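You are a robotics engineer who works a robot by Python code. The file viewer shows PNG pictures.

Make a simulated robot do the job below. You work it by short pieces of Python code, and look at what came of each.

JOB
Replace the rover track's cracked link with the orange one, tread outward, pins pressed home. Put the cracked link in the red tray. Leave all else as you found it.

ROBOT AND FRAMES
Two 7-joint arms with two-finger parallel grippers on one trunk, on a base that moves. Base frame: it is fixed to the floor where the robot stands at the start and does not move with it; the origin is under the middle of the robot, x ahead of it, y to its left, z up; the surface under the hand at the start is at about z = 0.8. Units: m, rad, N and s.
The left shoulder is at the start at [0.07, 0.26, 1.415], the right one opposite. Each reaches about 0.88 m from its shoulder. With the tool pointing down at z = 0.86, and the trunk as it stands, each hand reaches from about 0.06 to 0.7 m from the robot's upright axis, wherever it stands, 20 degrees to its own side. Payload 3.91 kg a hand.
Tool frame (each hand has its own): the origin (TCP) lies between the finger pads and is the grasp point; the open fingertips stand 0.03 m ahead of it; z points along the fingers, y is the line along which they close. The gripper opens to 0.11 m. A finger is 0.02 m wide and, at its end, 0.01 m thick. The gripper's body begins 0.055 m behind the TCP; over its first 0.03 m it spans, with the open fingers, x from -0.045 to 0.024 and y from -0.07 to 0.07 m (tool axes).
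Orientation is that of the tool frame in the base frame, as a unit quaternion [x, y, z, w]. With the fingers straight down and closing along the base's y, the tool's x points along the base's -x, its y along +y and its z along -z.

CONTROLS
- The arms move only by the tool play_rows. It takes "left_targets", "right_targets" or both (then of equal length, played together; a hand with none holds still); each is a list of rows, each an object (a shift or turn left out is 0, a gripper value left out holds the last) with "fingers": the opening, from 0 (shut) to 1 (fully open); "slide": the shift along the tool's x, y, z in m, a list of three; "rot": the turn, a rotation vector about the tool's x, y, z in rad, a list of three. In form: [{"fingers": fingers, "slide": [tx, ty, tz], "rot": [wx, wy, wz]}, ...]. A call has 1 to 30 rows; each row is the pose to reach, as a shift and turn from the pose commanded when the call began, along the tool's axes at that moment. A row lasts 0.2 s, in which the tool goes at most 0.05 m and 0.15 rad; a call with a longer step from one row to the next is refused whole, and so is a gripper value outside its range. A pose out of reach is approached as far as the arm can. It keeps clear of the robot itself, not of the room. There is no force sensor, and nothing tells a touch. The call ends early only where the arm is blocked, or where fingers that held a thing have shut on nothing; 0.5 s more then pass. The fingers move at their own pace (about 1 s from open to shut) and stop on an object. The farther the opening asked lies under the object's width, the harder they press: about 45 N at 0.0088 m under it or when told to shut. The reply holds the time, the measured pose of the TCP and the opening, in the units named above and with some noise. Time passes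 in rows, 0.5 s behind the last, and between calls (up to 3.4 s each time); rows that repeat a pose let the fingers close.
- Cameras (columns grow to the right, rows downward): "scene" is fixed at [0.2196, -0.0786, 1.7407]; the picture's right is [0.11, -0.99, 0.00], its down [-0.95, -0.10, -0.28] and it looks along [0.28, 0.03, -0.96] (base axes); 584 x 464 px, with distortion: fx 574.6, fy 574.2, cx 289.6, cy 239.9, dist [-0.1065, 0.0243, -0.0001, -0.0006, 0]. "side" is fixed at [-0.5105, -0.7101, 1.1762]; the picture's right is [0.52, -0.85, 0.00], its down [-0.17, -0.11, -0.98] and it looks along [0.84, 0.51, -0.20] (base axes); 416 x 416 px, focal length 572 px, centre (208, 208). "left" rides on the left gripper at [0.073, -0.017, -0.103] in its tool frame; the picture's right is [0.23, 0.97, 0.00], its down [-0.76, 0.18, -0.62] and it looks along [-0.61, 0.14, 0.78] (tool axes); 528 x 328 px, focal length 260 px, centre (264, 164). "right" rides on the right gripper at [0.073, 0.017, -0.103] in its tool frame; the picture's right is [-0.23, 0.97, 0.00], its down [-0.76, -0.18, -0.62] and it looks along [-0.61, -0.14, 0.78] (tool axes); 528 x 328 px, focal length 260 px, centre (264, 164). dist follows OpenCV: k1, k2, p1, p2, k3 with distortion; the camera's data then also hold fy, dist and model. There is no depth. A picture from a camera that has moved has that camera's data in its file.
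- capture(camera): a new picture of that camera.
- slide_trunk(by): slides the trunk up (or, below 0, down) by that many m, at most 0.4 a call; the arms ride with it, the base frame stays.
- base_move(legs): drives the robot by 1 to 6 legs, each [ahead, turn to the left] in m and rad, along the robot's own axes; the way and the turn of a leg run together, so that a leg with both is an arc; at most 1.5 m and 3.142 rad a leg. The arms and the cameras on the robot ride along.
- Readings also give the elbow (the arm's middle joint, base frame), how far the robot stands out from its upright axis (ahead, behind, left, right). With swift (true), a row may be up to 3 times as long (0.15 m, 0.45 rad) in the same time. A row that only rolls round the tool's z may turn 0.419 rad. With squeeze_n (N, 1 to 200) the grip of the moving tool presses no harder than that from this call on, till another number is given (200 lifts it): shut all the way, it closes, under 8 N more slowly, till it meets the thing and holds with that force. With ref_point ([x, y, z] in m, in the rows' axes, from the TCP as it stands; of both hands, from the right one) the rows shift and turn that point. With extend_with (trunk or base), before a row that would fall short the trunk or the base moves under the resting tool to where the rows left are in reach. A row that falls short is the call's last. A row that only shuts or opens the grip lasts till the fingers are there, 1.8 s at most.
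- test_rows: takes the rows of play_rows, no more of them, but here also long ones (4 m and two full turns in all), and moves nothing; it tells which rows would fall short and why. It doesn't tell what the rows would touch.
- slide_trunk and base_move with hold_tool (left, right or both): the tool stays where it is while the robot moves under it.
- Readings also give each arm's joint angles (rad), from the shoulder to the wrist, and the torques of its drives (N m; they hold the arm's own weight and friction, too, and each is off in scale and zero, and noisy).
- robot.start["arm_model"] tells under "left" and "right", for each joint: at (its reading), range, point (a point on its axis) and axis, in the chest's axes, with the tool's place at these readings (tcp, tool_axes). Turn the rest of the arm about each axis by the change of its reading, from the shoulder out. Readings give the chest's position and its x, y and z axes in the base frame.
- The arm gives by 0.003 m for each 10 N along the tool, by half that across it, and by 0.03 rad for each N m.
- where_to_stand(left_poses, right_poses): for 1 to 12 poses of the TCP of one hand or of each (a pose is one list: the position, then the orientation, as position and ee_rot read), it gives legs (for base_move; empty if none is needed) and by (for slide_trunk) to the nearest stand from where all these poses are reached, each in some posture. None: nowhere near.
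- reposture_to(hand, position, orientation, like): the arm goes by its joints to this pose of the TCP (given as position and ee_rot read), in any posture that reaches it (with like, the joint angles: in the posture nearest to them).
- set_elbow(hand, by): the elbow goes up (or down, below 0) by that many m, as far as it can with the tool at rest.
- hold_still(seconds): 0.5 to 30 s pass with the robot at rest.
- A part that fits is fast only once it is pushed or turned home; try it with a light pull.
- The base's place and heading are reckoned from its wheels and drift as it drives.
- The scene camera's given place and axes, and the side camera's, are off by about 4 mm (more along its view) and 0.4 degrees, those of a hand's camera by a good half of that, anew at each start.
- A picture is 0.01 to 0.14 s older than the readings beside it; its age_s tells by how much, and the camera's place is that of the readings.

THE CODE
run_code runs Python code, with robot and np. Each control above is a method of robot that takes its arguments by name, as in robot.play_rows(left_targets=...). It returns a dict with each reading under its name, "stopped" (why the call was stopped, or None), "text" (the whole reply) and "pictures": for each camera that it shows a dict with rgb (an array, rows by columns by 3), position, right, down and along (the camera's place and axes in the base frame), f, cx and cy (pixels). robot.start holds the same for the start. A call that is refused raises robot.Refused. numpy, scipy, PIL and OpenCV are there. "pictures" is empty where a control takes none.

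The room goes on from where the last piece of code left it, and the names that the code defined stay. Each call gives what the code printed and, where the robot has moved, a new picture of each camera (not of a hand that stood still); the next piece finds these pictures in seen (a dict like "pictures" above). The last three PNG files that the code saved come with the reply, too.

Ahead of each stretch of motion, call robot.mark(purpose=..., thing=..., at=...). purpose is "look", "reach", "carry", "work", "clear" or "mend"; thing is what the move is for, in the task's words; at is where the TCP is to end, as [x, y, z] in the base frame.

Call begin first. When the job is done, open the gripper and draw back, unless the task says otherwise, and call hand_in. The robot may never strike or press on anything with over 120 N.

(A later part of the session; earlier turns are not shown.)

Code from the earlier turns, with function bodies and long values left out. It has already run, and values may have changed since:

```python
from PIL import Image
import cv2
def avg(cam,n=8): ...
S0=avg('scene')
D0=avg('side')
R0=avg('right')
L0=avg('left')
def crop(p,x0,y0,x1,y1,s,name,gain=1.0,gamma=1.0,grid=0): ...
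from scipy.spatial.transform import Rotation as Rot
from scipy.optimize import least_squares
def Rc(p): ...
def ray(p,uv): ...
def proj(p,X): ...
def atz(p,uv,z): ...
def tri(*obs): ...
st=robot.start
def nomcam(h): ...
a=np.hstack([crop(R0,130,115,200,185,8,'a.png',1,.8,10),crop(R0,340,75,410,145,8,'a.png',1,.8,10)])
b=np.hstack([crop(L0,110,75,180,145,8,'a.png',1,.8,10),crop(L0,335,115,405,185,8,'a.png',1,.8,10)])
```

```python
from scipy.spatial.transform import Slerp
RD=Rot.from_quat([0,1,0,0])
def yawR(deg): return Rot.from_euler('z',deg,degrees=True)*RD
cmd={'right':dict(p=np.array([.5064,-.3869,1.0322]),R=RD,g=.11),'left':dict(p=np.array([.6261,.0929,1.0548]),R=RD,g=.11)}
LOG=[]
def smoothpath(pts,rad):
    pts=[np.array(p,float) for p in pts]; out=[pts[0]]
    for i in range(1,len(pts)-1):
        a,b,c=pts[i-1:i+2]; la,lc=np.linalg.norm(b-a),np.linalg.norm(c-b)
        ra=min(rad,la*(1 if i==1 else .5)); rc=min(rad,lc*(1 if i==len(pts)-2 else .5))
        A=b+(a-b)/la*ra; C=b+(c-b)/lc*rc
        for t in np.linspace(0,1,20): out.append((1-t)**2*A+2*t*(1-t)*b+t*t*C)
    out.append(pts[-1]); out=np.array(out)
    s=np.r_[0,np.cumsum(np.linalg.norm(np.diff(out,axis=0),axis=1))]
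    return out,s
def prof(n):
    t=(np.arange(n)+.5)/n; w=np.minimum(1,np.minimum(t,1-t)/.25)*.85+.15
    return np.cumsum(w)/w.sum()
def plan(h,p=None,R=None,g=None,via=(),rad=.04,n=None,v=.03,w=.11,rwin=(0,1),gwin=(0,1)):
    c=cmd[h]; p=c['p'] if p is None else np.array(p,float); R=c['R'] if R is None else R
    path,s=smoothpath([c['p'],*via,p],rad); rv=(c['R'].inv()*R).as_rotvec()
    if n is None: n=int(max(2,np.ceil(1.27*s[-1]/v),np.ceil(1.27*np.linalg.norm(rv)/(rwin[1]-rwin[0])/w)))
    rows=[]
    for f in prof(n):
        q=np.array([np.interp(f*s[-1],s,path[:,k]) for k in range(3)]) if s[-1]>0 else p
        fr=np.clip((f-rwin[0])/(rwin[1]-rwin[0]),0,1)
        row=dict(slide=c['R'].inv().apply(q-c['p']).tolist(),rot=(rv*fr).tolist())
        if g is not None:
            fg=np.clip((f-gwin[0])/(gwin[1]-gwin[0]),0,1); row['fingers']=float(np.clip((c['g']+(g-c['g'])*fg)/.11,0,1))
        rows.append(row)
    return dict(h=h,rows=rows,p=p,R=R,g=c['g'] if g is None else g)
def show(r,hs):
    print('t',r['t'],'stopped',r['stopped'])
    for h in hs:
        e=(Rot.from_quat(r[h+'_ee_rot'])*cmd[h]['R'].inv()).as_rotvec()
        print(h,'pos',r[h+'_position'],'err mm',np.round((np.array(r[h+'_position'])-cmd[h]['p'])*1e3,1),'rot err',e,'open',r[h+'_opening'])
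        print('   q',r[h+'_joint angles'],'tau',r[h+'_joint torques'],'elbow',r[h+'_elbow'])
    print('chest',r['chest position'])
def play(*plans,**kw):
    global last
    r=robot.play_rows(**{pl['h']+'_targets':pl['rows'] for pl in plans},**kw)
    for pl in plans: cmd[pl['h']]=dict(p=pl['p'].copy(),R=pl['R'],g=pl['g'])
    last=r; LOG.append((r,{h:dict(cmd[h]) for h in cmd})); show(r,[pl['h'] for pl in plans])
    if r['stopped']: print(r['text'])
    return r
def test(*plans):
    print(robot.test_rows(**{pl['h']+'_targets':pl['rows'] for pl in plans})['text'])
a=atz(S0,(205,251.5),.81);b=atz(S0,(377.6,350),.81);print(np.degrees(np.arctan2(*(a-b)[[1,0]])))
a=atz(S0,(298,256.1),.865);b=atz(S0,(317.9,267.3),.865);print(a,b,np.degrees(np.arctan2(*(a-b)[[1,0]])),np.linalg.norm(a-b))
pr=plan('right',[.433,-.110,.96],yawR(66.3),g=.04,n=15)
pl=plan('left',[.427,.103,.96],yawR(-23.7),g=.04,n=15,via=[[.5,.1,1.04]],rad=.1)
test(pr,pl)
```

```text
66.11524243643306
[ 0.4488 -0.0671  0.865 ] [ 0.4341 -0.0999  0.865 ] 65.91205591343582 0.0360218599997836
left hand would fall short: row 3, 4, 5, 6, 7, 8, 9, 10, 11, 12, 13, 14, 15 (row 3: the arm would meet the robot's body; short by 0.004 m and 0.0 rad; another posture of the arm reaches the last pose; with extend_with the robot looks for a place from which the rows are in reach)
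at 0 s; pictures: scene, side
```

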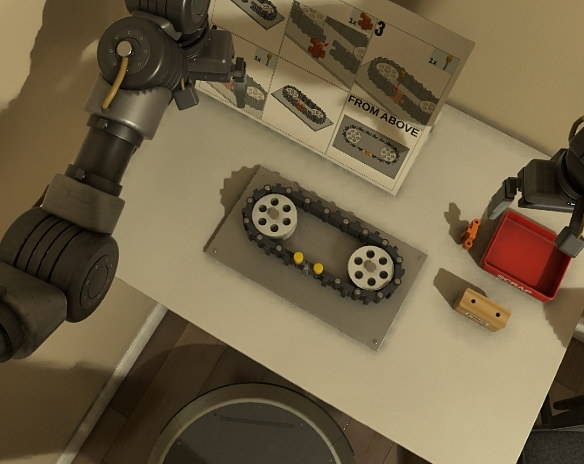

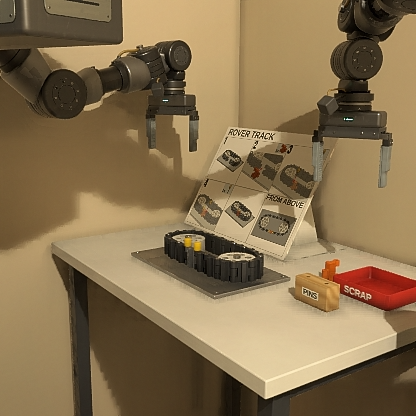

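```python
AM=robot.start['arm_model']
def fk(h,q,pts=False):
    m=AM[h];R=np.eye(3);t=np.zeros(3);P=[]
    for i in range(7):
        a=np.array(m['axis'][i]);a=a/np.linalg.norm(a);p=np.array(m['point'][i]);P.append(R@p+t)
        Ri=Rot.from_rotvec(a*(q[i]-m['at'][i])).as_matrix()
        t=R@(p-Ri@p)+t;R=R@Ri
    ch=np.array([0,0,1.415])
    X=R@np.array(m['tcp'])+t+ch;Rt=R@np.array(m['tool_axes']).T
    return (X,Rt,np.array(P)+ch) if pts else (X,Rt)
def ik(h,p,R,q0,elz=None):
    lo,hi=np.array(AM[h]['range']).T
    def f(q):
        X,Rt,P=fk(h,q,True)
        r=[*(X-p)*10,*Rot.from_matrix(Rt@R.as_matrix().T).as_rotvec(),*(q-q0)*.002]
        if elz is not None:r.append((P[3][2]-elz)*.5)
        return r
    s=least_squares(f,np.clip(q0,lo+.02,hi-.02),bounds=(lo+.01,hi-.01));return s.x,np.abs(s.fun[:6]).max(),fk(h,s.x,True)[2][3]
for ez in (1.1,1.15,1.2,1.25,1.3):
    print(ez,ik('left',[.427,.103,.96],yawR(-23.7),np.array(AM['left']['at']),ez))
for tgt,yaw in (([.427,.103,.96],-23.7),([.47,.1,.95],-45),([.47,.1,.95],-70)):
    print(tgt,yaw);test(plan('left',tgt,yawR(yaw),g=.04,n=15))
test(plan('left',[.427,.103,.95],yawR(-23.7),g=.04,n=15,via=[[.6,.1,.97]],rad=.1))
test(pr)
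```

```text
1.1 (array([ 0.1568, -0.0685, -0.4098,  1.8341,  0.0004, -1.9971,  0.0013]), np.float64(0.00761250182620249), array([0.1567, 0.2222, 1.0475]))
1.15 (array([ 0.1572, -0.068 , -0.4108,  1.8339,  0.0022, -1.9971,  0.0005]), np.float64(0.00755801372365756), array([0.1568, 0.2223, 1.0475]))
1.2 (array([ 0.1779, -0.0256, -0.4885,  1.8335,  0.1443, -1.9971, -0.0589]), np.float64(0.009199929259831803), array([0.1636, 0.2362, 1.048 ]))
1.25 (array([ 0.1956,  0.005 , -0.5474,  1.8328,  0.2502, -1.9971, -0.1027]), np.float64(0.012406803103555594), array([0.1693, 0.2462, 1.049 ]))
1.3 (array([ 0.209 ,  0.0256, -0.5886,  1.8321,  0.3231, -1.9971, -0.1325]), np.float64(0.01565174532789454), array([0.1736, 0.2529, 1.0499]))
[0.427, 0.103, 0.96] -23.7
left hand would fall short: row 5, 6, 7, 8, 9, 10, 11, 12, 13, 14, 15 (row 5: the arm would meet the robot's body; short by 0.016 m and 0.035 rad; another posture of the arm reaches the last pose; with extend_with the robot looks for a place from which the rows are in reach)
[0.47, 0.1, 0.95] -45
left hand would fall short: row 5, 6, 7, 8, 9, 10, 11, 12, 13, 14, 15 (row 5: the arm would meet the robot's body; short by 0.013 m and 0.052 rad; another posture of the arm reaches the last pose; with extend_with the robot looks for a place from which the rows are in reach)
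[0.47, 0.1, 0.95] -70
left hand would fall short: row 4, 5, 6, 7, 8, 9, 10, 11, 12, 13, 14, 15 (row 4: the arm would meet the robot's body; short by 0.015 m and 0.105 rad; another posture of the arm reaches the last pose; with extend_with the robot looks for a place from which the rows are in reach)
left hand would fall short: row 9, 10, 11, 12, 13, 14, 15 (row 9: the arm would meet the robot's body; short by 0.018 m and 0.035 rad; another posture of the arm reaches the last pose; with extend_with the robot looks for a place from which the rows are in reach)
every row is in reach
at 0 s; pictures: scene, side
```

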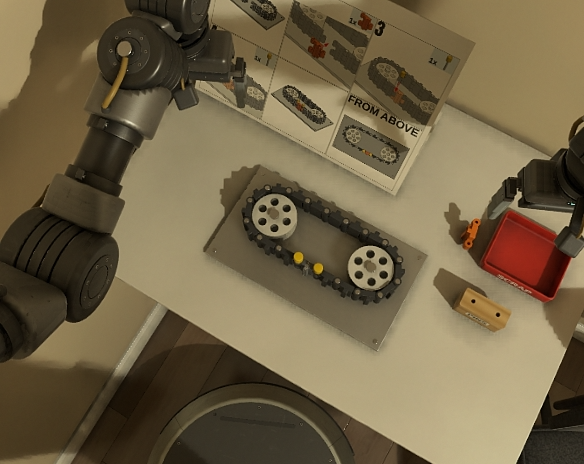

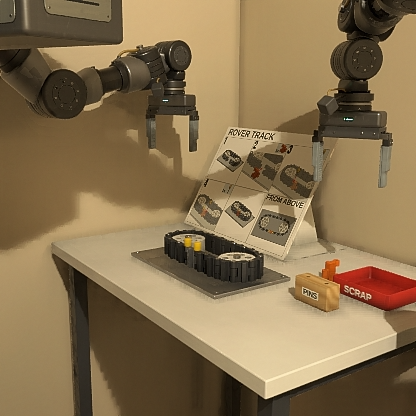

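```python
rng=np.random.default_rng(0)
def sols(h,p,R,ezs=(1.1,1.2,1.3,1.4,1.5)):
    lo,hi=np.array(AM[h]['range']).T
    for ez in ezs:
        got=[]
        for k in range(8):
            q,e,el=ik(h,np.array(p),R,rng.uniform(lo,hi),ez)
            if e<2e-3 and abs(el[2]-ez)<.02 and not any(np.abs(q-g).max()<.2 for g in got): got.append(q);print('  ',ez,q.round(2),el.round(3))
for h,p,y in (('left',[.427,.103,.96],-23.7),('left',[.449,-.07,.88],-23.7),('right',[.435,-.103,.88],66.3),('right',[.41,-.353,.88],66.3),('right',[.53,-.353,.85],-15)):
    print(h,p,y);sols(h,p,yawR(y))
```

```text
left [0.427, 0.103, 0.96] -23.7
   1.3 [ 1.28  0.25 -1.86  1.74 -1.26 -0.34  2.64] [0.426 0.325 1.3  ]
   1.4 [ 1.59  0.05 -2.41  1.8  -0.75 -0.15  2.83] [0.449 0.259 1.4  ]
left [0.449, -0.07, 0.88] -23.7
   1.1 [ 0.43 -0.28 -0.54  1.06 -0.76 -1.58  0.96] [0.243 0.139 1.1  ]
   1.2 [ 0.92 -0.23 -1.43  0.82 -1.3  -0.65  2.07] [0.36  0.144 1.2  ]
   1.3 [ 1.3  -0.38 -2.38  1.04 -0.83  0.1   2.73] [0.395 0.101 1.3  ]
right [0.435, -0.103, 0.88] 66.3
   1.2 [ 0.96  0.25 -1.56  1.44 -1.32 -0.56  1.52] [ 0.376 -0.325  1.2  ]
right [0.41, -0.353, 0.88] 66.3
   1.2 [ 0.64  0.82 -1.08  1.62 -1.32 -0.6   0.98] [ 0.248 -0.517  1.2  ]
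   1.3 [ 1.2   0.8  -2.06  1.69 -0.84 -0.34  1.24] [ 0.328 -0.513  1.3  ]
right [0.53, -0.353, 0.85] -15
   1.1 [ 0.46  0.24  0.13  1.   -1.12 -1.4   1.15] [ 0.26  -0.353  1.1  ]
   1.1 [ 0.52 -0.05  0.23  1.    1.13 -1.4  -1.04] [ 0.283 -0.247  1.101]
   1.2 [ 0.83  0.56 -1.13  0.97 -1.19 -0.48  2.01] [ 0.326 -0.438  1.2  ]
   1.2 [ 0.94 -0.25  1.4   0.97  1.19 -0.49 -1.88] [ 0.375 -0.195  1.199]
   1.3 [ 1.29  0.49 -2.33  1.15 -0.65  0.08  2.64] [ 0.394 -0.418  1.298]
at 0 s; pictures: none, as the robot has not moved
```

```python
YAW=66.1
V={}
def snap(name,n=8):
    p=avg('right',n); p['cmd']=dict(cmd['right']); p['read']={k:v for k,v in last.items() if k!='pictures'}; V[name]=p
    Rt=cmd['right']['R'].as_matrix()
    print('cam in cmd frame',Rt.T@(p['position']-cmd['right']['p']),'fk-cmd',fk('right',last['right_joint angles'])[0]+np.array(last['chest position'])-[0,0,1.415]-cmd['right']['p'])
    return p
R0['cmd']=dict(cmd['right']);R0['read']={k:v for k,v in robot.start.items() if k!='pictures'};V['r0']=R0
robot.mark(purpose='reach',thing='right pin of the cracked link',at=[.435,-.103,.955])
r=play(plan('right',[.435,-.103,.955],yawR(YAW),g=.04,via=[[.44,-.12,1.0]],rad=.08,v=.04))
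p=snap('r1');crop(p,0,0,528,328,2.5,'a.png',1.1,.8,20)
```

```text
t 3.8 stopped None
right pos [0.4356, -0.1027, 0.9556] err mm [0.6 0.3 0.6] rot err [0.0017 0.0011 0.0013] open 0.0389
   q [1.34, 0.227, -1.962, 1.714, -1.157, -0.284, 1.888] tau [18.0, 0.34, 5.5, 0.71, 0.07, -0.02, -0.12] elbow [0.4328, -0.3164, 1.315]
chest [0.0003, -0.0002, 1.4153]
cam in cmd frame [ 0.0729  0.0158 -0.1007] fk-cmd [0.0006 0.0002 0.0012]
at 4 s; pictures: scene, right, side, a.png
```

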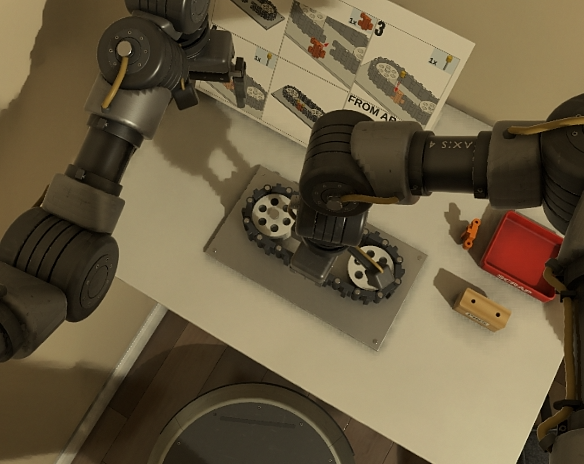

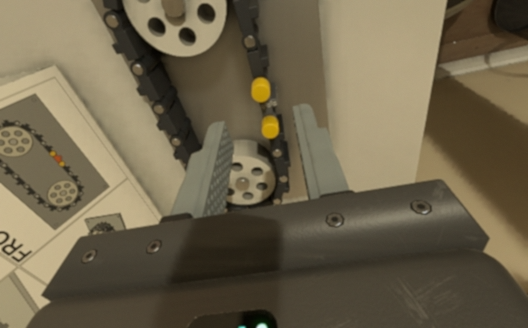

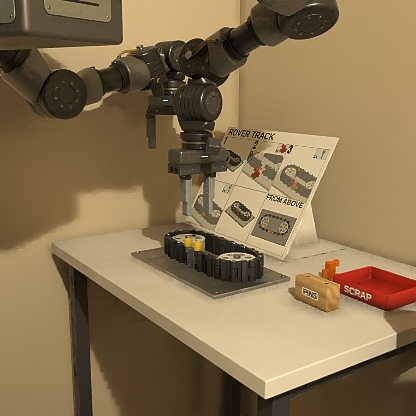

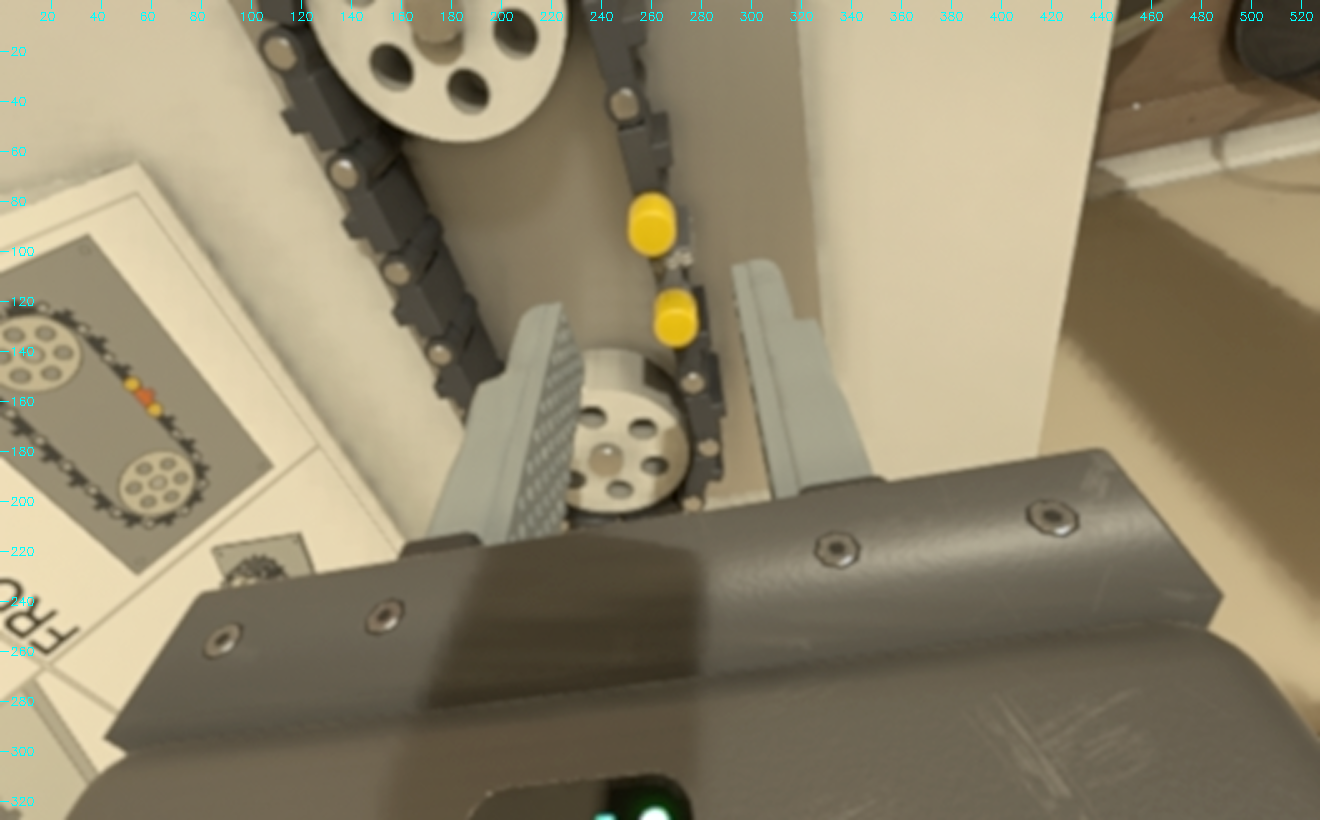

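```python
from scipy.ndimage import map_coordinates,gaussian_filter1d
S1=avg('scene');D1=avg('side')
def gray(p,w=(.33,.34,.33)): return p['rgb'].astype(float)@np.array(w)
def edge_at(G,pt,n,rng=2.5,pol=0):
    t=np.arange(-rng-1,rng+1.001,.1); xs=pt[0]+t*n[0];ys=pt[1]+t*n[1]
    if xs.min()<1 or ys.min()<1 or xs.max()>G.shape[1]-2 or ys.max()>G.shape[0]-2: return None,0
    x0=max(0,int(xs.min())-5);y0=max(0,int(ys.min())-5);sub=G[y0:int(ys.max())+7,x0:int(xs.max())+7]
    if G.ndim==3:
        v=np.stack([map_coordinates(sub[...,k],[ys-y0,xs-x0],order=3,mode='nearest') for k in range(3)],1)
        d=np.linalg.norm(gaussian_filter1d(v,4,axis=0,order=1,mode='nearest'),axis=1)*10
    else:
        v=map_coordinates(sub,[ys-y0,xs-x0],order=3,mode='nearest'); d=gaussian_filter1d(v,4,order=1,mode='nearest')*10
        d=np.abs(d) if pol==0 else d*pol
    i=10+np.argmax(d[10:-10])
    if i==10 or i==len(d)-11: return None,0
    o=.5*(d[i-1]-d[i+1])/(d[i-1]-2*d[i]+d[i+1]); return t[i]+o*.1,d[i]
def linepts(p,a,b,rng=2.5,G=None):
    G=gray(p) if G is None else G; a=np.array(a,float);b=np.array(b,float);L=np.linalg.norm(b-a);d=(b-a)/L;n=np.array([-d[1],d[0]]);P=[]
    for s in np.linspace(0,L,max(4,int(L))):
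        e,m=edge_at(G,a+d*s,n,rng)
        if e is not None:P.append((s,e))
    P=np.array(P); c=least_squares(lambda c:P[:,1]-c[0]-c[1]*P[:,0]/L,[0,0],loss='soft_l1',f_scale=.15).x
    return a+n*c[0],b+n*(c[0]+c[1])
def isect(l1,l2):
    a,b=l1;c,d=l2;t=np.linalg.solve(np.stack([b-a,c-d],1),c-a);return a+(b-a)*t[0]
def corner(p,c,a,b,L=20,rng=2.5):
    c=np.array(c,float);ls=[]
    for e in(a,b):
        d=np.array(e)-c;l=np.linalg.norm(d);d/=l;ls.append(linepts(p,c+d*3.5,c+d*min(L,l-3.5),rng))
    return isect(*ls)
def blob(p,c,r,pol=-1,G=None,ry=None,rng=None,full=False):
    G=gray(p) if G is None else G;c=np.array(c,float);ry=ry or r;par=np.array([*c,(r+ry)/2,(r-ry)/2,0])
    for it in range(3):
        P=[]
        for th in np.linspace(0,2*np.pi,36,endpoint=False):
            n=np.array([np.cos(th),np.sin(th)]);M=np.array([[par[2]+par[3],par[4]],[par[4],par[2]-par[3]]]);pt=par[:2]+M@n
            e,m=edge_at(G,pt,n,(rng or min(2.,r*.5)) if it==0 else 1.,pol)
            if e is not None:P.append(pt+e*n)
        P=np.array(P)
        def f(q):
            M=np.array([[q[2]+q[3],q[4]],[q[4],q[2]-q[3]]]);return (np.linalg.norm((P-q[:2])@np.linalg.inv(M),axis=1)-1)*q[2]
        s=least_squares(f,par,loss='soft_l1',f_scale=.2);par=s.x
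    return par if full else par[:2]
OB=[] # (view,name,uv,sigma)
V['S']=S0;V['D']=D0
mp=[(393,490),(298,435),(232,352),(249,250),(338,188),(443,201),(538,253),(632,304),(730,356),(827,408),(926,461),(997,548),(988,657),(901,722),(788,710),(688,655)]
for i,(x,y) in enumerate(mp): OB.append(('S','m%d'%(i+1),blob(S0,(199.6+x/5,149.6+y/5),2.7),.25))
for n,(x,y) in dict(wr1=(792,553),wr2=(794,624),wr3=(857,659),wr4=(918,623),wr5=(914,553),wr6=(852,519),wl1=(433,291),wl2=(433,357),wl3=(371,390),wl4=(311,357),wl5=(313,292),wl6=(373,259)).items():
    OB.append(('S',n,blob(S0,(199.6+x/5,149.6+y/5),4,1),.25))
p=V['r1']
for n,c,r_ in (('m16',(249,41),6),('m1',(276.5,152.5),4.2),('m2',(283,178),3.7),('m11',(111.5,20),6.8),('m10',(137,69),5.7),('m9',(158,108),5),('m8',(175,141),4.3)):
    OB.append(('r1',n,blob(p,c,r_),.3))
for n,c,r_ in (('wr1',(156,26),9),('wr2',(187,36),8.7),('wr3',(205.5,13),9.2),('wl1',(236,166),5),('wl2',(256.5,171),5),('wl3',(261.5,185.5),4.7),('wl4',(247.5,195),4.5)):
    OB.append(('r1',n,blob(p,c,r_,1),.3))
def quad(v,cs,use,L=20):
    for i in use: OB.append((v,'q%d'%i,corner(V[v],cs[i],cs[i-1],cs[(i+1)%4],L),.25))
quad('S',[(394,179),(332,145.3),(344,113.5),(409.3,148.5)],[0,1,2,3])
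quad('D',[(283.7,245.5),(251,234),(261.7,208),(296.5,218)],[0,1,2,3])
quad('r0',[(411.5,104),(493.5,121),(506,167.5),(416,149)],[0,1,2],15)
quad('r1',[(35,93),(109,186),(54.5,229.5),(-30,128)],[0,1,2])
def draw(v,x0,y0,x1,y1,s,name,pts=None,lines=(),gain=1.1,gamma=.8):
    p=V[v] if isinstance(v,str) else v
    a=crop(p,x0,y0,x1,y1,s,name,gain,gamma,10 if s>4 else 20).copy()
    T=lambda q:(int(round((q[0]-x0+.5)*s*16-8)),int(round((q[1]-y0+.5)*s*16-8)))
    for n,q in (pts if pts is not None else [(o[1],o[2]) for o in OB if o[0]==v]):
        cv2.circle(a,T(q),32,(0,255,0),-1,cv2.LINE_AA,4);cv2.putText(a,n,(T(q)[0]//16+5,T(q)[1]//16),0,.4,(0,255,0),1)
    for L in lines:
        cv2.polylines(a,[np.array([T(q) for q in L],np.int32)],False,(0,255,255),1,cv2.LINE_AA,4)
    Image.fromarray(a).save(name);return a
draw('S',230,100,430,310,5,'a.png');draw('r1',0,0,340,240,4,'b.png');draw('r1',200,60,330,170,9,'c.png');
```

```text
at 4 s; pictures: a.png, b.png, c.png
```

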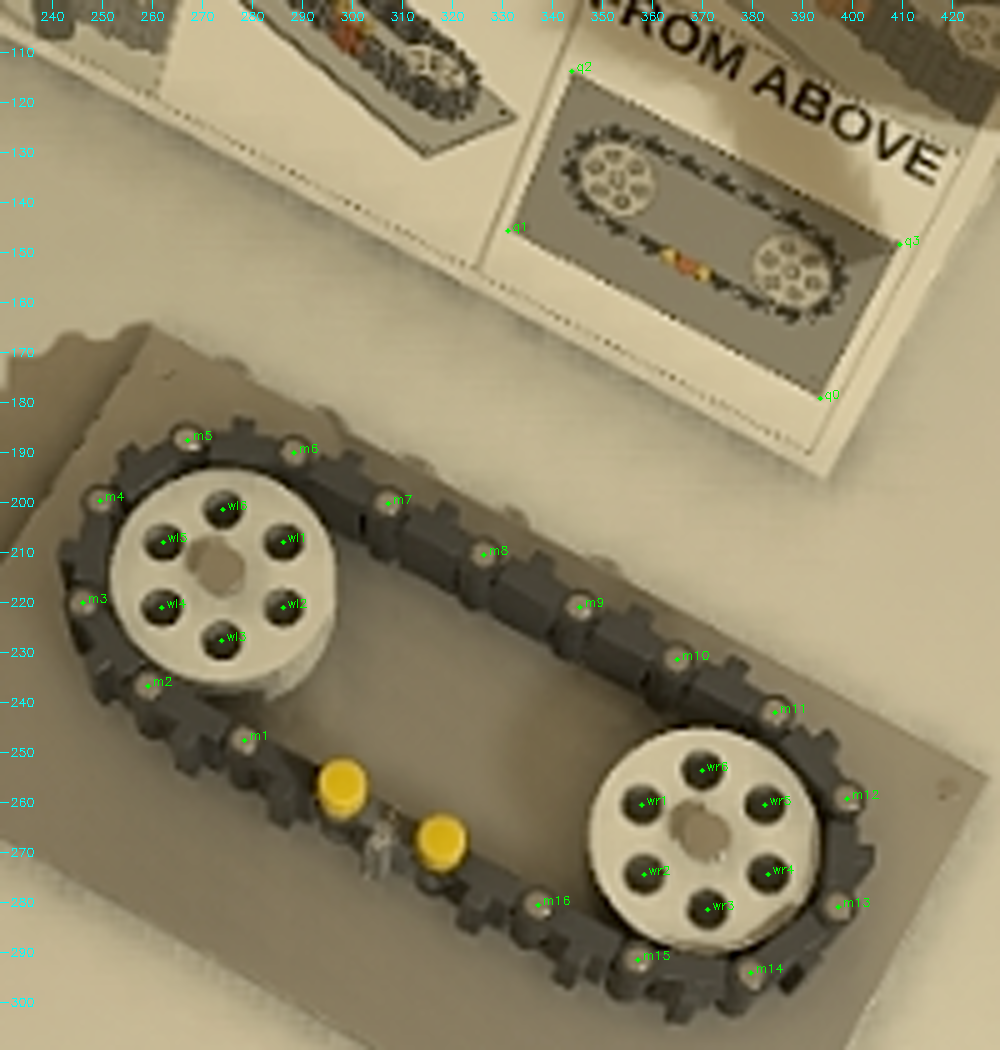

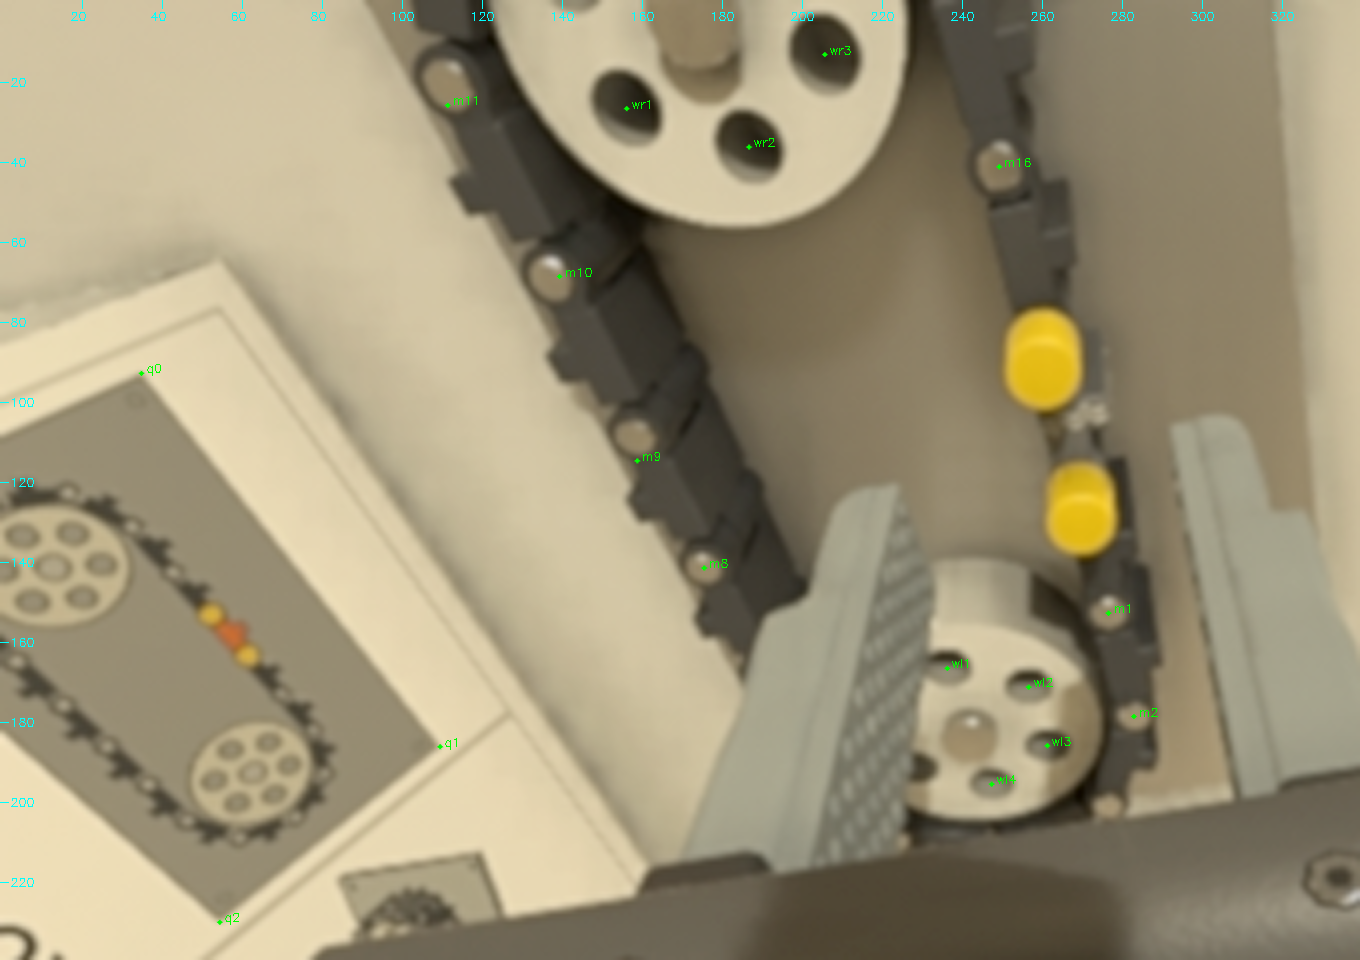

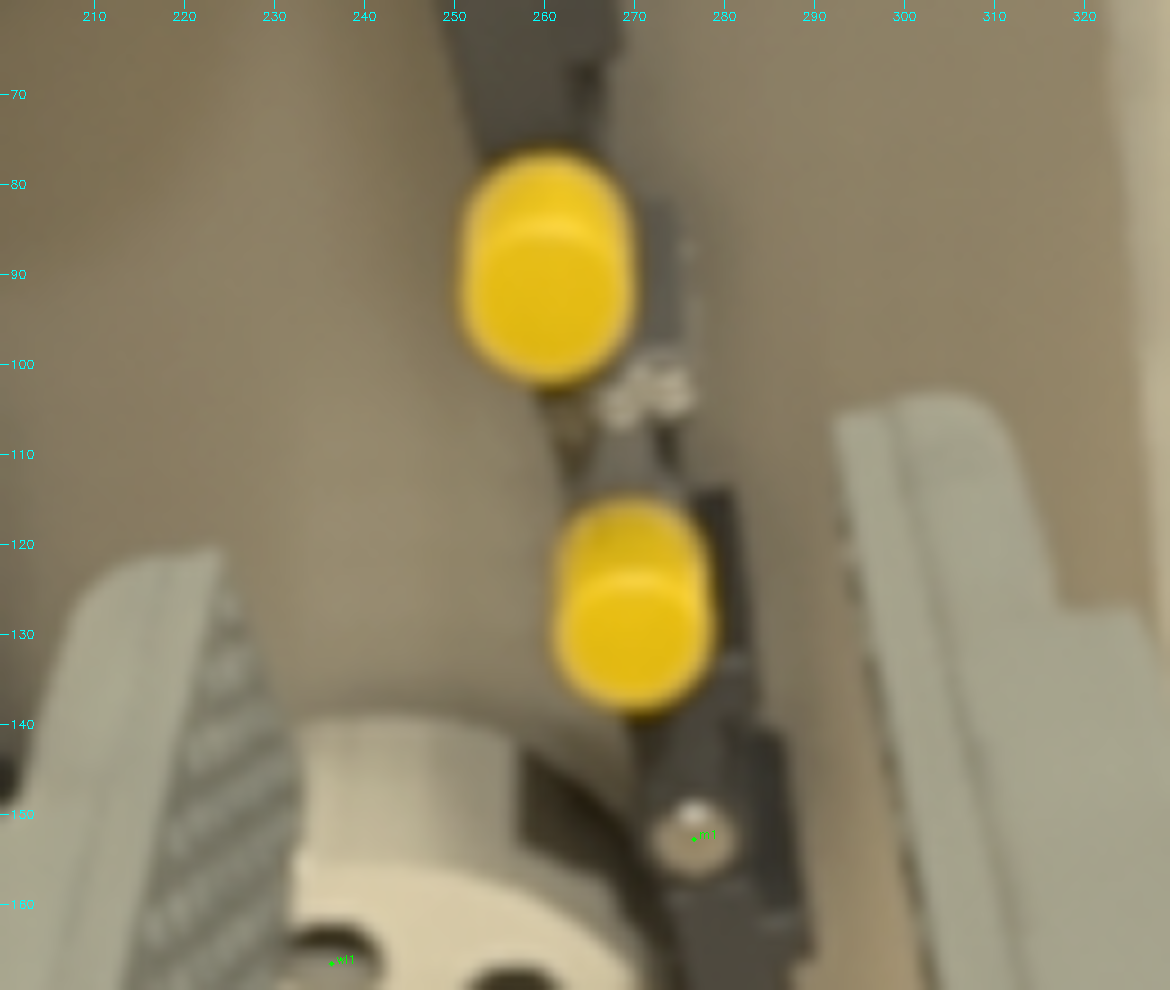

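```python
def blob(p,c,r,pol=-1,G=None,ry=None,rng=None,full=False):
    G=gray(p) if G is None else G;c=np.array(c,float);ry=ry or r;par=np.array([*c,(r+ry)/2,(r-ry)/2,0]);p0=par.copy()
    for it in range(3):
        P=[]
        for th in np.linspace(0,2*np.pi,36,endpoint=False):
            n=np.array([np.cos(th),np.sin(th)]);M=np.array([[par[2]+par[3],par[4]],[par[4],par[2]-par[3]]]);pt=par[:2]+M@n
            e,m=edge_at(G,pt,n,(rng or min(2.,r*.5)) if it==0 else 1.,pol)
            if e is not None and m>0:P.append(pt+e*n)
        P=np.array(P)
        def f(q):
            M=np.array([[q[2]+q[3],q[4]],[q[4],q[2]-q[3]]]);d=P-q[:2]
            return np.r_[np.linalg.norm(d,axis=1)*(1-1/np.linalg.norm(d@np.linalg.inv(M),axis=1)),(q-p0)*.1]
        s=least_squares(f,par,loss='soft_l1',f_scale=.2);par=s.x
    return par if full else par[:2]
p=V['r1'];OB=[o for o in OB if not(o[0]=='r1' and o[1][0]=='m')]
for n,c,r_ in (('m16',(249,41),6),('m1',(276.5,152.5),4.2),('m2',(283,178),3.7),('m11',(111,20),6.8),('m10',(137,69),5.7),('m9',(158,108),5),('m8',(175,141),4.3)):
    OB.append(('r1',n,blob(p,c,r_),.4));print(OB[-1])
OB+=[('r0','m9',blob(R0,(513.7,12),5),.5),
 ('S','h1',blob(S0,(472.8,300.7),2,1),.25),('S','h2',blob(S0,(497.4,314.3),2,1),.25),('D','h1',np.array((308,276.)),.3),('D','h2',np.array((326.1,283)),.3),
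 ('S','of',np.array((476.2,221.5)),.3),('r0','of',np.array((295.5,82.6)),.4),('D','of',np.array((335.8,259.4)),.6),
 ('S','om',np.array((468.2,243.1)),.3),('r0','om',np.array((297.7,47.2)),.5),('D','om',np.array((324.8,269)),.6),
 ('S','At',np.array((298,256.1)),.3),('D','At',np.array((187.3,238)),.6),('r1','At',np.array((269.9,130.8)),.7),
 ('S','Bt',np.array((317.9,267.3)),.3),('D','Bt',np.array((197,241.8)),.6),('r1','Bt',np.array((260.3,92.8)),.7)]
# finger corners: (view, sx, y, uv)
FO=[('r0',1,-.055,(168.8,132.2)),('r0',-1,-.055,(181.7,156.3)),('r0',1,.055,(355.3,92.8)),('r0',-1,.055,(355.6,123)),
    ('r1',1,-.0195,(224.3,120.3)),('r1',1,.0195,(291.7,105.7)),('r1',-1,-.0195,(233.7,145.5))]
TO=[]
def pert(p,x):
    q=dict(p);R=Rot.from_rotvec(x[3:]).as_matrix();q['position']=p['position']+x[:3]
    for k in('right','down','along'):q[k]=R@p[k]
    return q
def handcam(hc,P,R,rgb=None):
    q=dict(hc);q['position']=P+R@hc['position']
    for k in('right','down','along'):q[k]=R@hc[k]
    q['rgb']=rgb;q['P']=P;q['R']=R;return q
NOM=nomcam('right');PT={};CAM={}
def bundle(verbose=True,extra=None):
    global HC,CAM,PT,OFF
    hv=[v for v in V if v[0]=='r' and any(o[0]==v for o in OB)]
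    names=sorted({o[1] for o in OB if sum(k[1]==o[1] for k in OB)>=2})
    obs=[o for o in OB if o[1] in names];ni={n:i for i,n in enumerate(names)}
    X0=np.array([PT[n] if n in PT else tri(*[(V[o[0]],o[2]) for o in obs if o[1]==n])[0] for n in names])
    byv={v:(np.array([ni[o[1]] for o in obs if o[0]==v]),np.array([o[2] for o in obs if o[0]==v]),np.array([o[3] for o in obs if o[0]==v])) for v in {o[0] for o in obs}}
    nb=26+6*len(hv)
    def un(x):
        hc=pert(NOM,x[12:18]);C={'S':pert(S0,x[:6]),'D':pert(D0,x[6:12])}
        for i,v in enumerate(hv):
            d=x[26+6*i:32+6*i];c=V[v]['cmd'];C[v]=handcam(hc,c['p']+d[:3],(Rot.from_rotvec(d[3:])*c['R']).as_matrix(),V[v]['rgb'])
        return hc,C,x[nb:].reshape(-1,3)
    rd={v:(np.array(V[v]['read']['right_position'])-V[v]['cmd']['p'],(Rot.from_quat(V[v]['read']['right_ee_rot'])*V[v]['cmd']['R'].inv()).as_rotvec()) for v in hv}
    def f(x):
        hc,C,X=un(x);r=[x[:3]/.006,x[3:6]/.007,x[6:9]/.006,x[9:12]/.007,x[12:15]/.003,x[15:18]/.005,x[18:21]/.001,x[21:24]/.002,[x[24]/.001,x[25]/.0005]]
        for i,v in enumerate(hv):
            d=x[26+6*i:32+6*i];r+=[(d[:3]-x[18:21])/.0005,(d[3:]-x[21:24])/.003,(d[:3]-rd[v][0])/.0005,(d[3:]-rd[v][1])/.0015]
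        for v,(I,uv,sg) in byv.items(): r.append(((proj(C[v],X[I])-uv)/sg[:,None]).ravel())
        for v,sx,y,uv in FO: r.append((proj(hc,[sx*(.0095+x[24]),y,.03+x[25]])-uv)/.5)
        for cv,v,q,uv,sg in TO: r.append((proj(C[cv],C[v]['P']+C[v]['R']@np.array(q))-uv)/sg)
        for pre in('m','w','h'):
            I=[ni[n] for n in names if n[0]==pre]
            if I:r.append((X[I,2]-X[I,2].mean())/.0002)
        return np.concatenate(r)
    s=least_squares(f,np.r_[np.zeros(nb),X0.ravel()],loss='soft_l1',f_scale=2,x_scale=.001)
    HC,C,X=un(s.x);CAM.update(C);PT.update(zip(names,X));OFF=s.x[18:24]
    sd=np.sqrt(np.diag(np.linalg.inv(s.jac.T@s.jac)))
    print('cost',s.cost,len(s.fun)-len(s.x));print('S',s.x[:6],'\nD',s.x[6:12],'\nH',s.x[12:18],sd[12:18],'\noff',OFF,s.x[24:26])
    for i,v in enumerate(hv):print(v,s.x[26+6*i:32+6*i])
    print('fing',[np.round(proj(HC,[sx*(.0095+s.x[24]),y,.03+s.x[25]])-uv,1).tolist() for v,sx,y,uv in FO])
    if verbose:
        for n in names:print(n,PT[n],(sd[nb+3*ni[n]:nb+3*ni[n]+3]*1e3).round(1),[(o[0],np.round(proj(C[o[0]],PT[n])-o[2],1).tolist()) for o in obs if o[1]==n])
bundle()
crop(D1,165,160,235,260,10,'a.png',1.1,.8,10);crop(D0,300,120,400,200,10,'b.png',1.1,.8,10);
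```

```text
('r1', 'm16', array([249.3457,  41.1882]), 0.4)
('r1', 'm1', array([276.6254, 152.7684]), 0.4)
('r1', 'm2', array([282.9594, 178.6233]), 0.4)
('r1', 'm11', array([111.5894,  20.7395]), 0.4)
('r1', 'm10', array([137.2184,  69.1492]), 0.4)
('r1', 'm9', array([158.3535, 108.8202]), 0.4)
('r1', 'm8', array([175.568 , 141.4947]), 0.4)
cost 774.4968856423868 88
S [ 0.0042  0.0015  0.0037  0.0013 -0.0006 -0.0028] 
D [-0.0042 -0.0032 -0.0021 -0.005   0.0022  0.005 ] 
H [ 0.0042  0.0027 -0.0016 -0.0008 -0.002  -0.001 ] [0.0005 0.0003 0.0006 0.0017 0.0029 0.0019] 
off [-0.      0.0001  0.0009  0.0005 -0.0003 -0.0003] [-0.0001  0.0001]
r0 [-0.0003  0.0001  0.0014  0.0007 -0.0018 -0.0012]
r1 [0.0002 0.     0.0007 0.0014 0.0005 0.    ]
fing [[-0.2, -0.1], [-0.1, 0.1], [-0.0, -0.2], [0.1, -0.7], [0.4, -0.1], [-1.0, 0.6], [0.5, 0.6]]
At [ 0.4553 -0.065   0.8609] [0.9 0.9 1.7] [('S', [-0.0, 0.2]), ('D', [0.0, 0.0]), ('r1', [-0.6, 0.3])]
Bt [ 0.4404 -0.0983  0.8608] [0.8 0.8 1.8] [('S', [0.0, 0.2]), ('D', [-0.3, 0.1]), ('r1', [-0.5, 0.4])]
h1 [ 0.4163 -0.3523  0.8402] [0.8 0.7 1.6] [('S', [-0.0, 0.0]), ('D', [0.0, 0.0])]
h2 [ 0.398  -0.3931  0.8402] [0.9 0.8 1.6] [('S', [-0.0, 0.0]), ('D', [0.0, -0.0])]
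m1 [ 0.4705 -0.0316  0.8446] [0.8 1.  1.3] [('S', [-0.1, 0.2]), ('r1', [-0.3, 0.0])]
m10 [ 0.5128 -0.1699  0.8446] [0.8 0.6 1.3] [('S', [-0.1, 0.2]), ('r1', [-0.2, 0.2])]
m11 [ 0.4979 -0.203   0.8446] [0.8 0.6 1.3] [('S', [-0.1, 0.2]), ('r1', [-0.2, 0.1])]
m16 [ 0.4258 -0.1312  0.8446] [0.6 0.6 1.3] [('S', [-0.1, 0.2]), ('r1', [-0.3, 0.1])]
m2 [0.4856 0.0018 0.8446] [0.9 1.1 1.3] [('S', [-0.1, 0.2]), ('r1', [-0.3, 0.1])]
m8 [ 0.5424 -0.1034  0.8446] [1.  0.8 1.3] [('S', [-0.1, 0.1]), ('r1', [-0.2, -0.0])]
m9 [ 0.5275 -0.1365  0.8446] [0.9 0.7 1.3] [('S', [-0.1, 0.1]), ('r1', [-0.2, 0.1]), ('r0', [-0.1, -0.0])]
of [ 0.5526 -0.3568  0.8365] [1.1 0.6 1.8] [('S', [-0.0, 0.2]), ('r0', [0.1, 0.2]), ('D', [0.1, 0.0])]
om [ 0.5172 -0.3474  0.8244] [0.9 0.6 1.8] [('S', [0.0, 0.1]), ('r0', [0.2, 0.1]), ('D', [0.1, 0.1])]
q0 [ 0.6186 -0.2146  0.8266] [1.1 0.6 1.3] [('S', [-0.1, -0.2]), ('D', [0.1, 0.0]), ('r0', [0.0, -0.1]), ('r1', [-0.1, -0.0])]
q1 [ 0.6705 -0.1027  0.8268] [1.4 0.9 1.4] [('S', [0.3, -0.3]), ('D', [0.0, -0.0]), ('r0', [0.1, -0.1]), ('r1', [0.1, -0.1])]
q2 [ 0.7015 -0.1173  0.8872] [1.4 0.9 1.2] [('S', [0.2, 0.0]), ('D', [-0.1, -0.0]), ('r0', [-0.0, 0.1]), ('r1', [0.1, 0.0])]
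q3 [ 0.6498 -0.2293  0.8871] [1.2 0.7 1.3] [('S', [0.0, -0.0]), ('D', [-0.0, 0.0])]
wl1 [ 0.515  -0.0402  0.8666] [1.  1.1 1.7] [('S', [0.2, 10.2]), ('r1', [-0.2, 15.1])]
wl2 [ 0.492  -0.0403  0.8668] [2.1 1.5 1.7] [('S', [-1.3, 10.7]), ('r1', [-2.6, 0.0])]
wl3 [ 0.4975 -0.0214  0.8669] [0.9 1.1 1.7] [('S', [-0.3, -0.4]), ('r1', [0.0, -0.8])]
wl4 [ 0.5082 -0.0102  0.8667] [1.4 2.1 1.7] [('S', [5.5, -0.8]), ('r1', [12.3, 0.1])]
wr1 [ 0.4652 -0.179   0.8668] [0.8 0.5 1.7] [('S', [12.4, -3.9]), ('r1', [0.6, -0.1])]
wr2 [ 0.4534 -0.1626  0.8668] [0.8 0.5 1.7] [('S', [1.1, -11.7]), ('r1', [0.6, -0.1])]
wr3 [ 0.4333 -0.1651  0.8668] [0.6 0.5 1.7] [('S', [-10.9, -6.1]), ('r1', [0.0, -0.5])]
at 4 s; pictures: a.png, b.png
```

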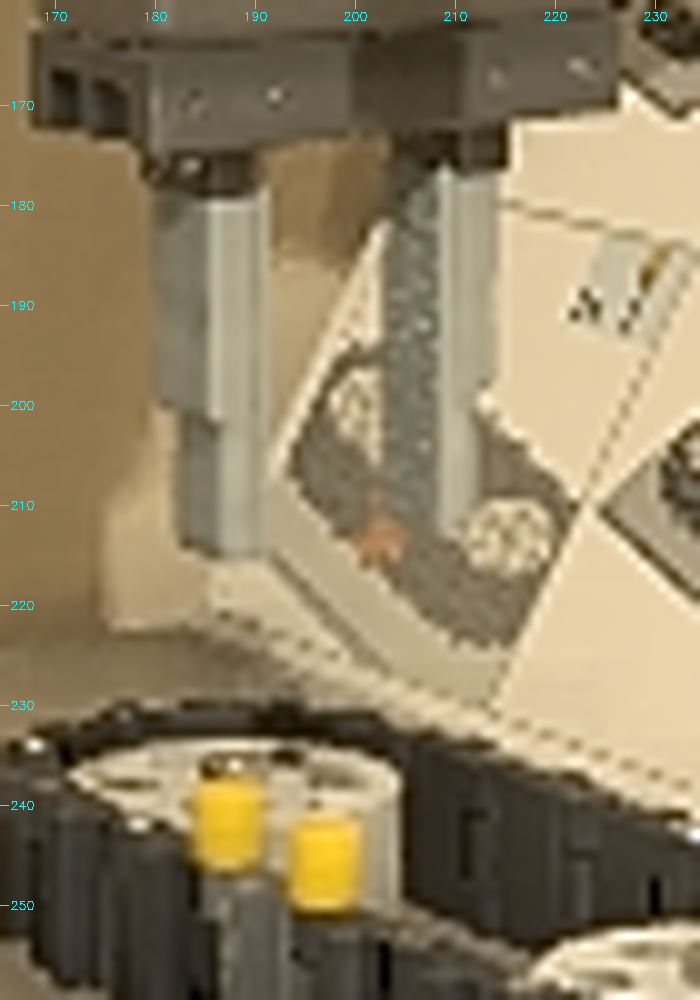

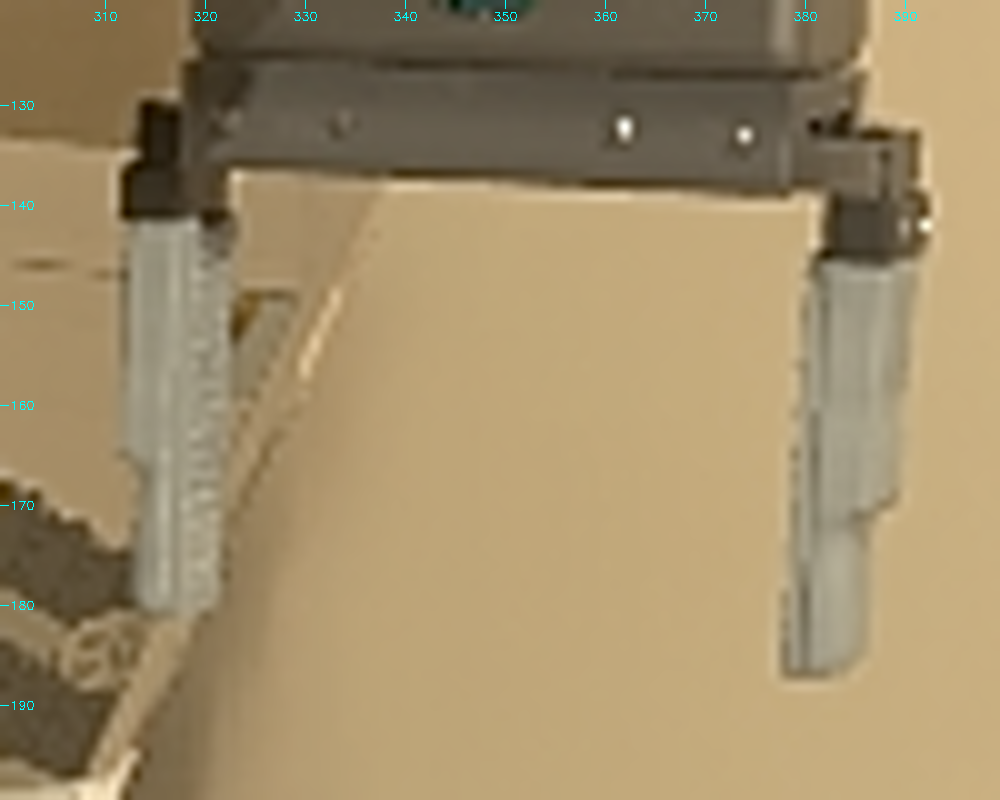

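```python
for o in OB:
    if o[1][0]=='w':print(o[0],o[1],atz(CAM[o[0]],o[2],.838))
print(CAM['r1']['P'])
for v,q in (('r1',(.0095,.0195,.03)),('r1',(.0095,-.0195,.03)),('r0',(-.0095,-.055,.03)),('r0',(-.0095,.055,.03))):
    print(proj(CAM['D'],CAM[v]['P']+CAM[v]['R']@np.array(q)))
Image.fromarray(np.hstack([crop(S0,230,170,420,310,3.5,'a.png'),crop(S1,230,170,420,310,3.5,'a.png')])).save('a.png')
```

```text
S wr1 [ 0.4645 -0.1625  0.838 ]
S wr2 [ 0.4413 -0.165   0.838 ]
S wr3 [ 0.4319 -0.1863  0.838 ]
S wr4 [ 0.4455 -0.2051  0.838 ]
S wr5 [ 0.4686 -0.2026  0.838 ]
S wr6 [ 0.4781 -0.1814  0.838 ]
S wl1 [ 0.5424 -0.0367  0.838 ]
S wl2 [ 0.5195 -0.0391  0.838 ]
S wl3 [ 0.5059 -0.0201  0.838 ]
S wl4 [0.5153 0.001  0.838 ]
S wl5 [0.5382 0.0032 0.838 ]
S wl6 [ 0.5518 -0.0153  0.838 ]
r1 wr1 [ 0.4774 -0.1812  0.838 ]
r1 wr2 [ 0.4637 -0.1624  0.838 ]
r1 wr3 [ 0.4406 -0.1648  0.838 ]
r1 wl1 [ 0.5192 -0.0387  0.838 ]
r1 wl2 [ 0.5055 -0.0198  0.838 ]
r1 wl3 [0.515  0.0012 0.838 ]
r1 wl4 [0.5381 0.0038 0.838 ]
[ 0.4352 -0.103   0.9557]
[191.6921 213.8168]
[207.8542 211.5106]
[379.0103 183.2713]
[321.0594 178.0433]
at 4 s; pictures: a.png
```

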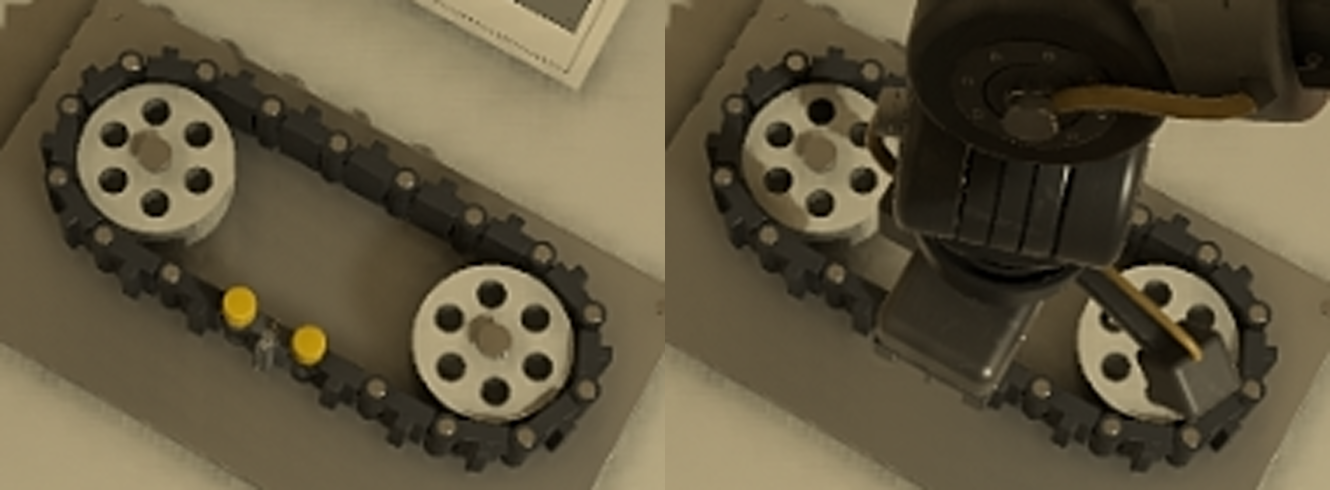

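```python
mpn=dict(wr1='wr6',wr2='wr1',wr3='wr2',wl1='wl2',wl2='wl3',wl3='wl4',wl4='wl5')
OB=[(o[0],mpn[o[1]],o[2],o[3]) if o[0]=='r1' and o[1] in mpn else o for o in OB]
for k in list(PT):
    if k[0]=='w':del PT[k]
TO=[('D','r1',(.0095,.0195,.03),(190.8,215),.5),('D','r1',(.0095,-.0195,.03),(208.3,213.3),.5),('D','r0',(-.0095,-.055,.03),(378.3,187),.6),('D','r0',(-.0095,.055,.03),(321.3,180.3),.5)]
bundle()
for uv in ((326.5,311.5),(294.5,298),(338.3,307.5)):print('block base',atz(CAM['D'],uv,.8))
print(tri((CAM['S'],(377.6,350)),(CAM['D'],(215,295))),tri((CAM['S'],(494,331.8)),(CAM['D'],(326.3,311.8))))
```

```text
cost 25.83621427025983 96
S [ 0.      0.0018  0.0026  0.0001 -0.0046 -0.0025] 
D [-0.004  -0.0007  0.0067 -0.0081  0.0065  0.0038] 
H [ 0.0042  0.0025 -0.003  -0.0019  0.0001 -0.0018] [0.0005 0.0003 0.0007 0.0017 0.0027 0.0019] 
off [-0.      0.0001  0.0009  0.0004 -0.0003 -0.0003] [-0.0001 -0.0008]
r0 [-0.0003  0.0003  0.0011  0.0009 -0.0021 -0.0016]
r1 [ 0.0002 -0.0001  0.0009  0.0008  0.0007  0.0004]
fing [[0.1, -0.2], [0.2, -0.0], [-0.2, -0.1], [-0.1, -0.6], [0.6, -0.2], [-1.0, 0.6], [0.7, 0.5]]
At [ 0.4542 -0.0657  0.8633] [0.8 0.8 1.4] [('S', [0.0, 0.1]), ('D', [0.2, 0.2]), ('r1', [0.0, 0.3])]
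Bt [ 0.4394 -0.0989  0.8634] [0.7 0.8 1.5] [('S', [0.1, 0.0]), ('D', [-0.0, 0.3]), ('r1', [0.2, 0.3])]
h1 [ 0.4151 -0.3519  0.8439] [0.8 0.7 1.1] [('S', [0.1, -0.0]), ('D', [-0.1, 0.0])]
h2 [ 0.3969 -0.3926  0.8439] [0.8 0.7 1.1] [('S', [0.1, -0.0]), ('D', [-0.2, 0.1])]
m1 [ 0.4696 -0.0324  0.8468] [0.7 0.9 1.2] [('S', [0.0, 0.0]), ('r1', [0.0, 0.0])]
m10 [ 0.5119 -0.1703  0.8468] [0.8 0.6 1.2] [('S', [-0.0, 0.0]), ('r1', [-0.0, -0.0])]
m11 [ 0.4972 -0.2033  0.8468] [0.7 0.6 1.2] [('S', [-0.1, -0.0]), ('r1', [-0.0, -0.1])]
m16 [ 0.4252 -0.1317  0.8468] [0.6 0.6 1.2] [('S', [-0.0, -0.0]), ('r1', [0.0, -0.0])]
m2 [0.4845 0.0008 0.8468] [0.8 1.1 1.2] [('S', [0.0, 0.1]), ('r1', [-0.0, 0.2])]
m8 [ 0.5413 -0.104   0.8468] [0.9 0.7 1.2] [('S', [-0.1, 0.0]), ('r1', [-0.1, -0.1])]
m9 [ 0.5266 -0.137   0.8468] [0.8 0.6 1.2] [('S', [-0.1, -0.0]), ('r1', [-0.1, -0.0]), ('r0', [-0.1, -0.1])]
of [ 0.5512 -0.3566  0.8397] [1.  0.6 1.5] [('S', [-0.0, 0.2]), ('r0', [0.0, 0.2]), ('D', [-0.0, 0.0])]
om [ 0.516  -0.3473  0.8276] [0.9 0.6 1.5] [('S', [0.1, 0.1]), ('r0', [0.2, 0.1]), ('D', [0.0, 0.1])]
q0 [ 0.6174 -0.2148  0.8289] [1.  0.6 1.1] [('S', [-0.2, -0.1]), ('D', [0.0, 0.1]), ('r0', [0.1, -0.0]), ('r1', [-0.1, -0.1])]
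q1 [ 0.6692 -0.1032  0.8287] [1.3 0.9 1.2] [('S', [0.2, -0.1]), ('D', [0.0, 0.0]), ('r0', [0.0, -0.0]), ('r1', [0.1, 0.0])]
q2 [ 0.7003 -0.1176  0.8887] [1.3 0.8 1.1] [('S', [0.1, 0.1]), ('D', [-0.1, 0.1]), ('r0', [-0.0, 0.1]), ('r1', [0.0, 0.1])]
q3 [ 0.6484 -0.2296  0.8895] [1.1 0.7 1.1] [('S', [0.0, -0.0]), ('D', [-0.1, 0.0])]
wl2 [ 0.5183 -0.0397  0.8401] [0.8 0.9 1.3] [('S', [-0.1, 0.0]), ('r1', [-0.0, -0.0])]
wl3 [ 0.5047 -0.0208  0.8401] [0.8 1.  1.3] [('S', [0.0, 0.0]), ('r1', [-0.0, 0.1])]
wl4 [0.514  0.0001 0.8401] [0.9 1.1 1.3] [('S', [0.1, 0.0]), ('r1', [0.0, 0.1])]
wl5 [0.5369 0.0025 0.8401] [0.9 1.1 1.3] [('S', [-0.0, -0.0]), ('r1', [0.0, -0.0])]
wr1 [ 0.4633 -0.1629  0.8401] [0.6 0.6 1.3] [('S', [-0.0, 0.0]), ('r1', [-0.0, -0.0])]
wr2 [ 0.4402 -0.1653  0.8401] [0.6 0.6 1.3] [('S', [-0.1, 0.0]), ('r1', [-0.0, -0.0])]
wr6 [ 0.477  -0.1816  0.8401] [0.6 0.6 1.3] [('S', [-0.1, -0.0]), ('r1', [-0.0, -0.0])]
block base [ 0.3783 -0.4026  0.8   ]
block base [ 0.4078 -0.3307  0.8   ]
block base [ 0.4065 -0.4138  0.8   ]
(array([ 0.3265, -0.2095,  0.8074]), [array([ 0.3, -0.2]), array([-0.3,  0. ])]) (array([ 0.3758, -0.4026,  0.8002]), [array([ 0.3, -0.1]), array([-0.3,  0.1])])
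at 4 s; pictures: none, as the robot has not moved
```

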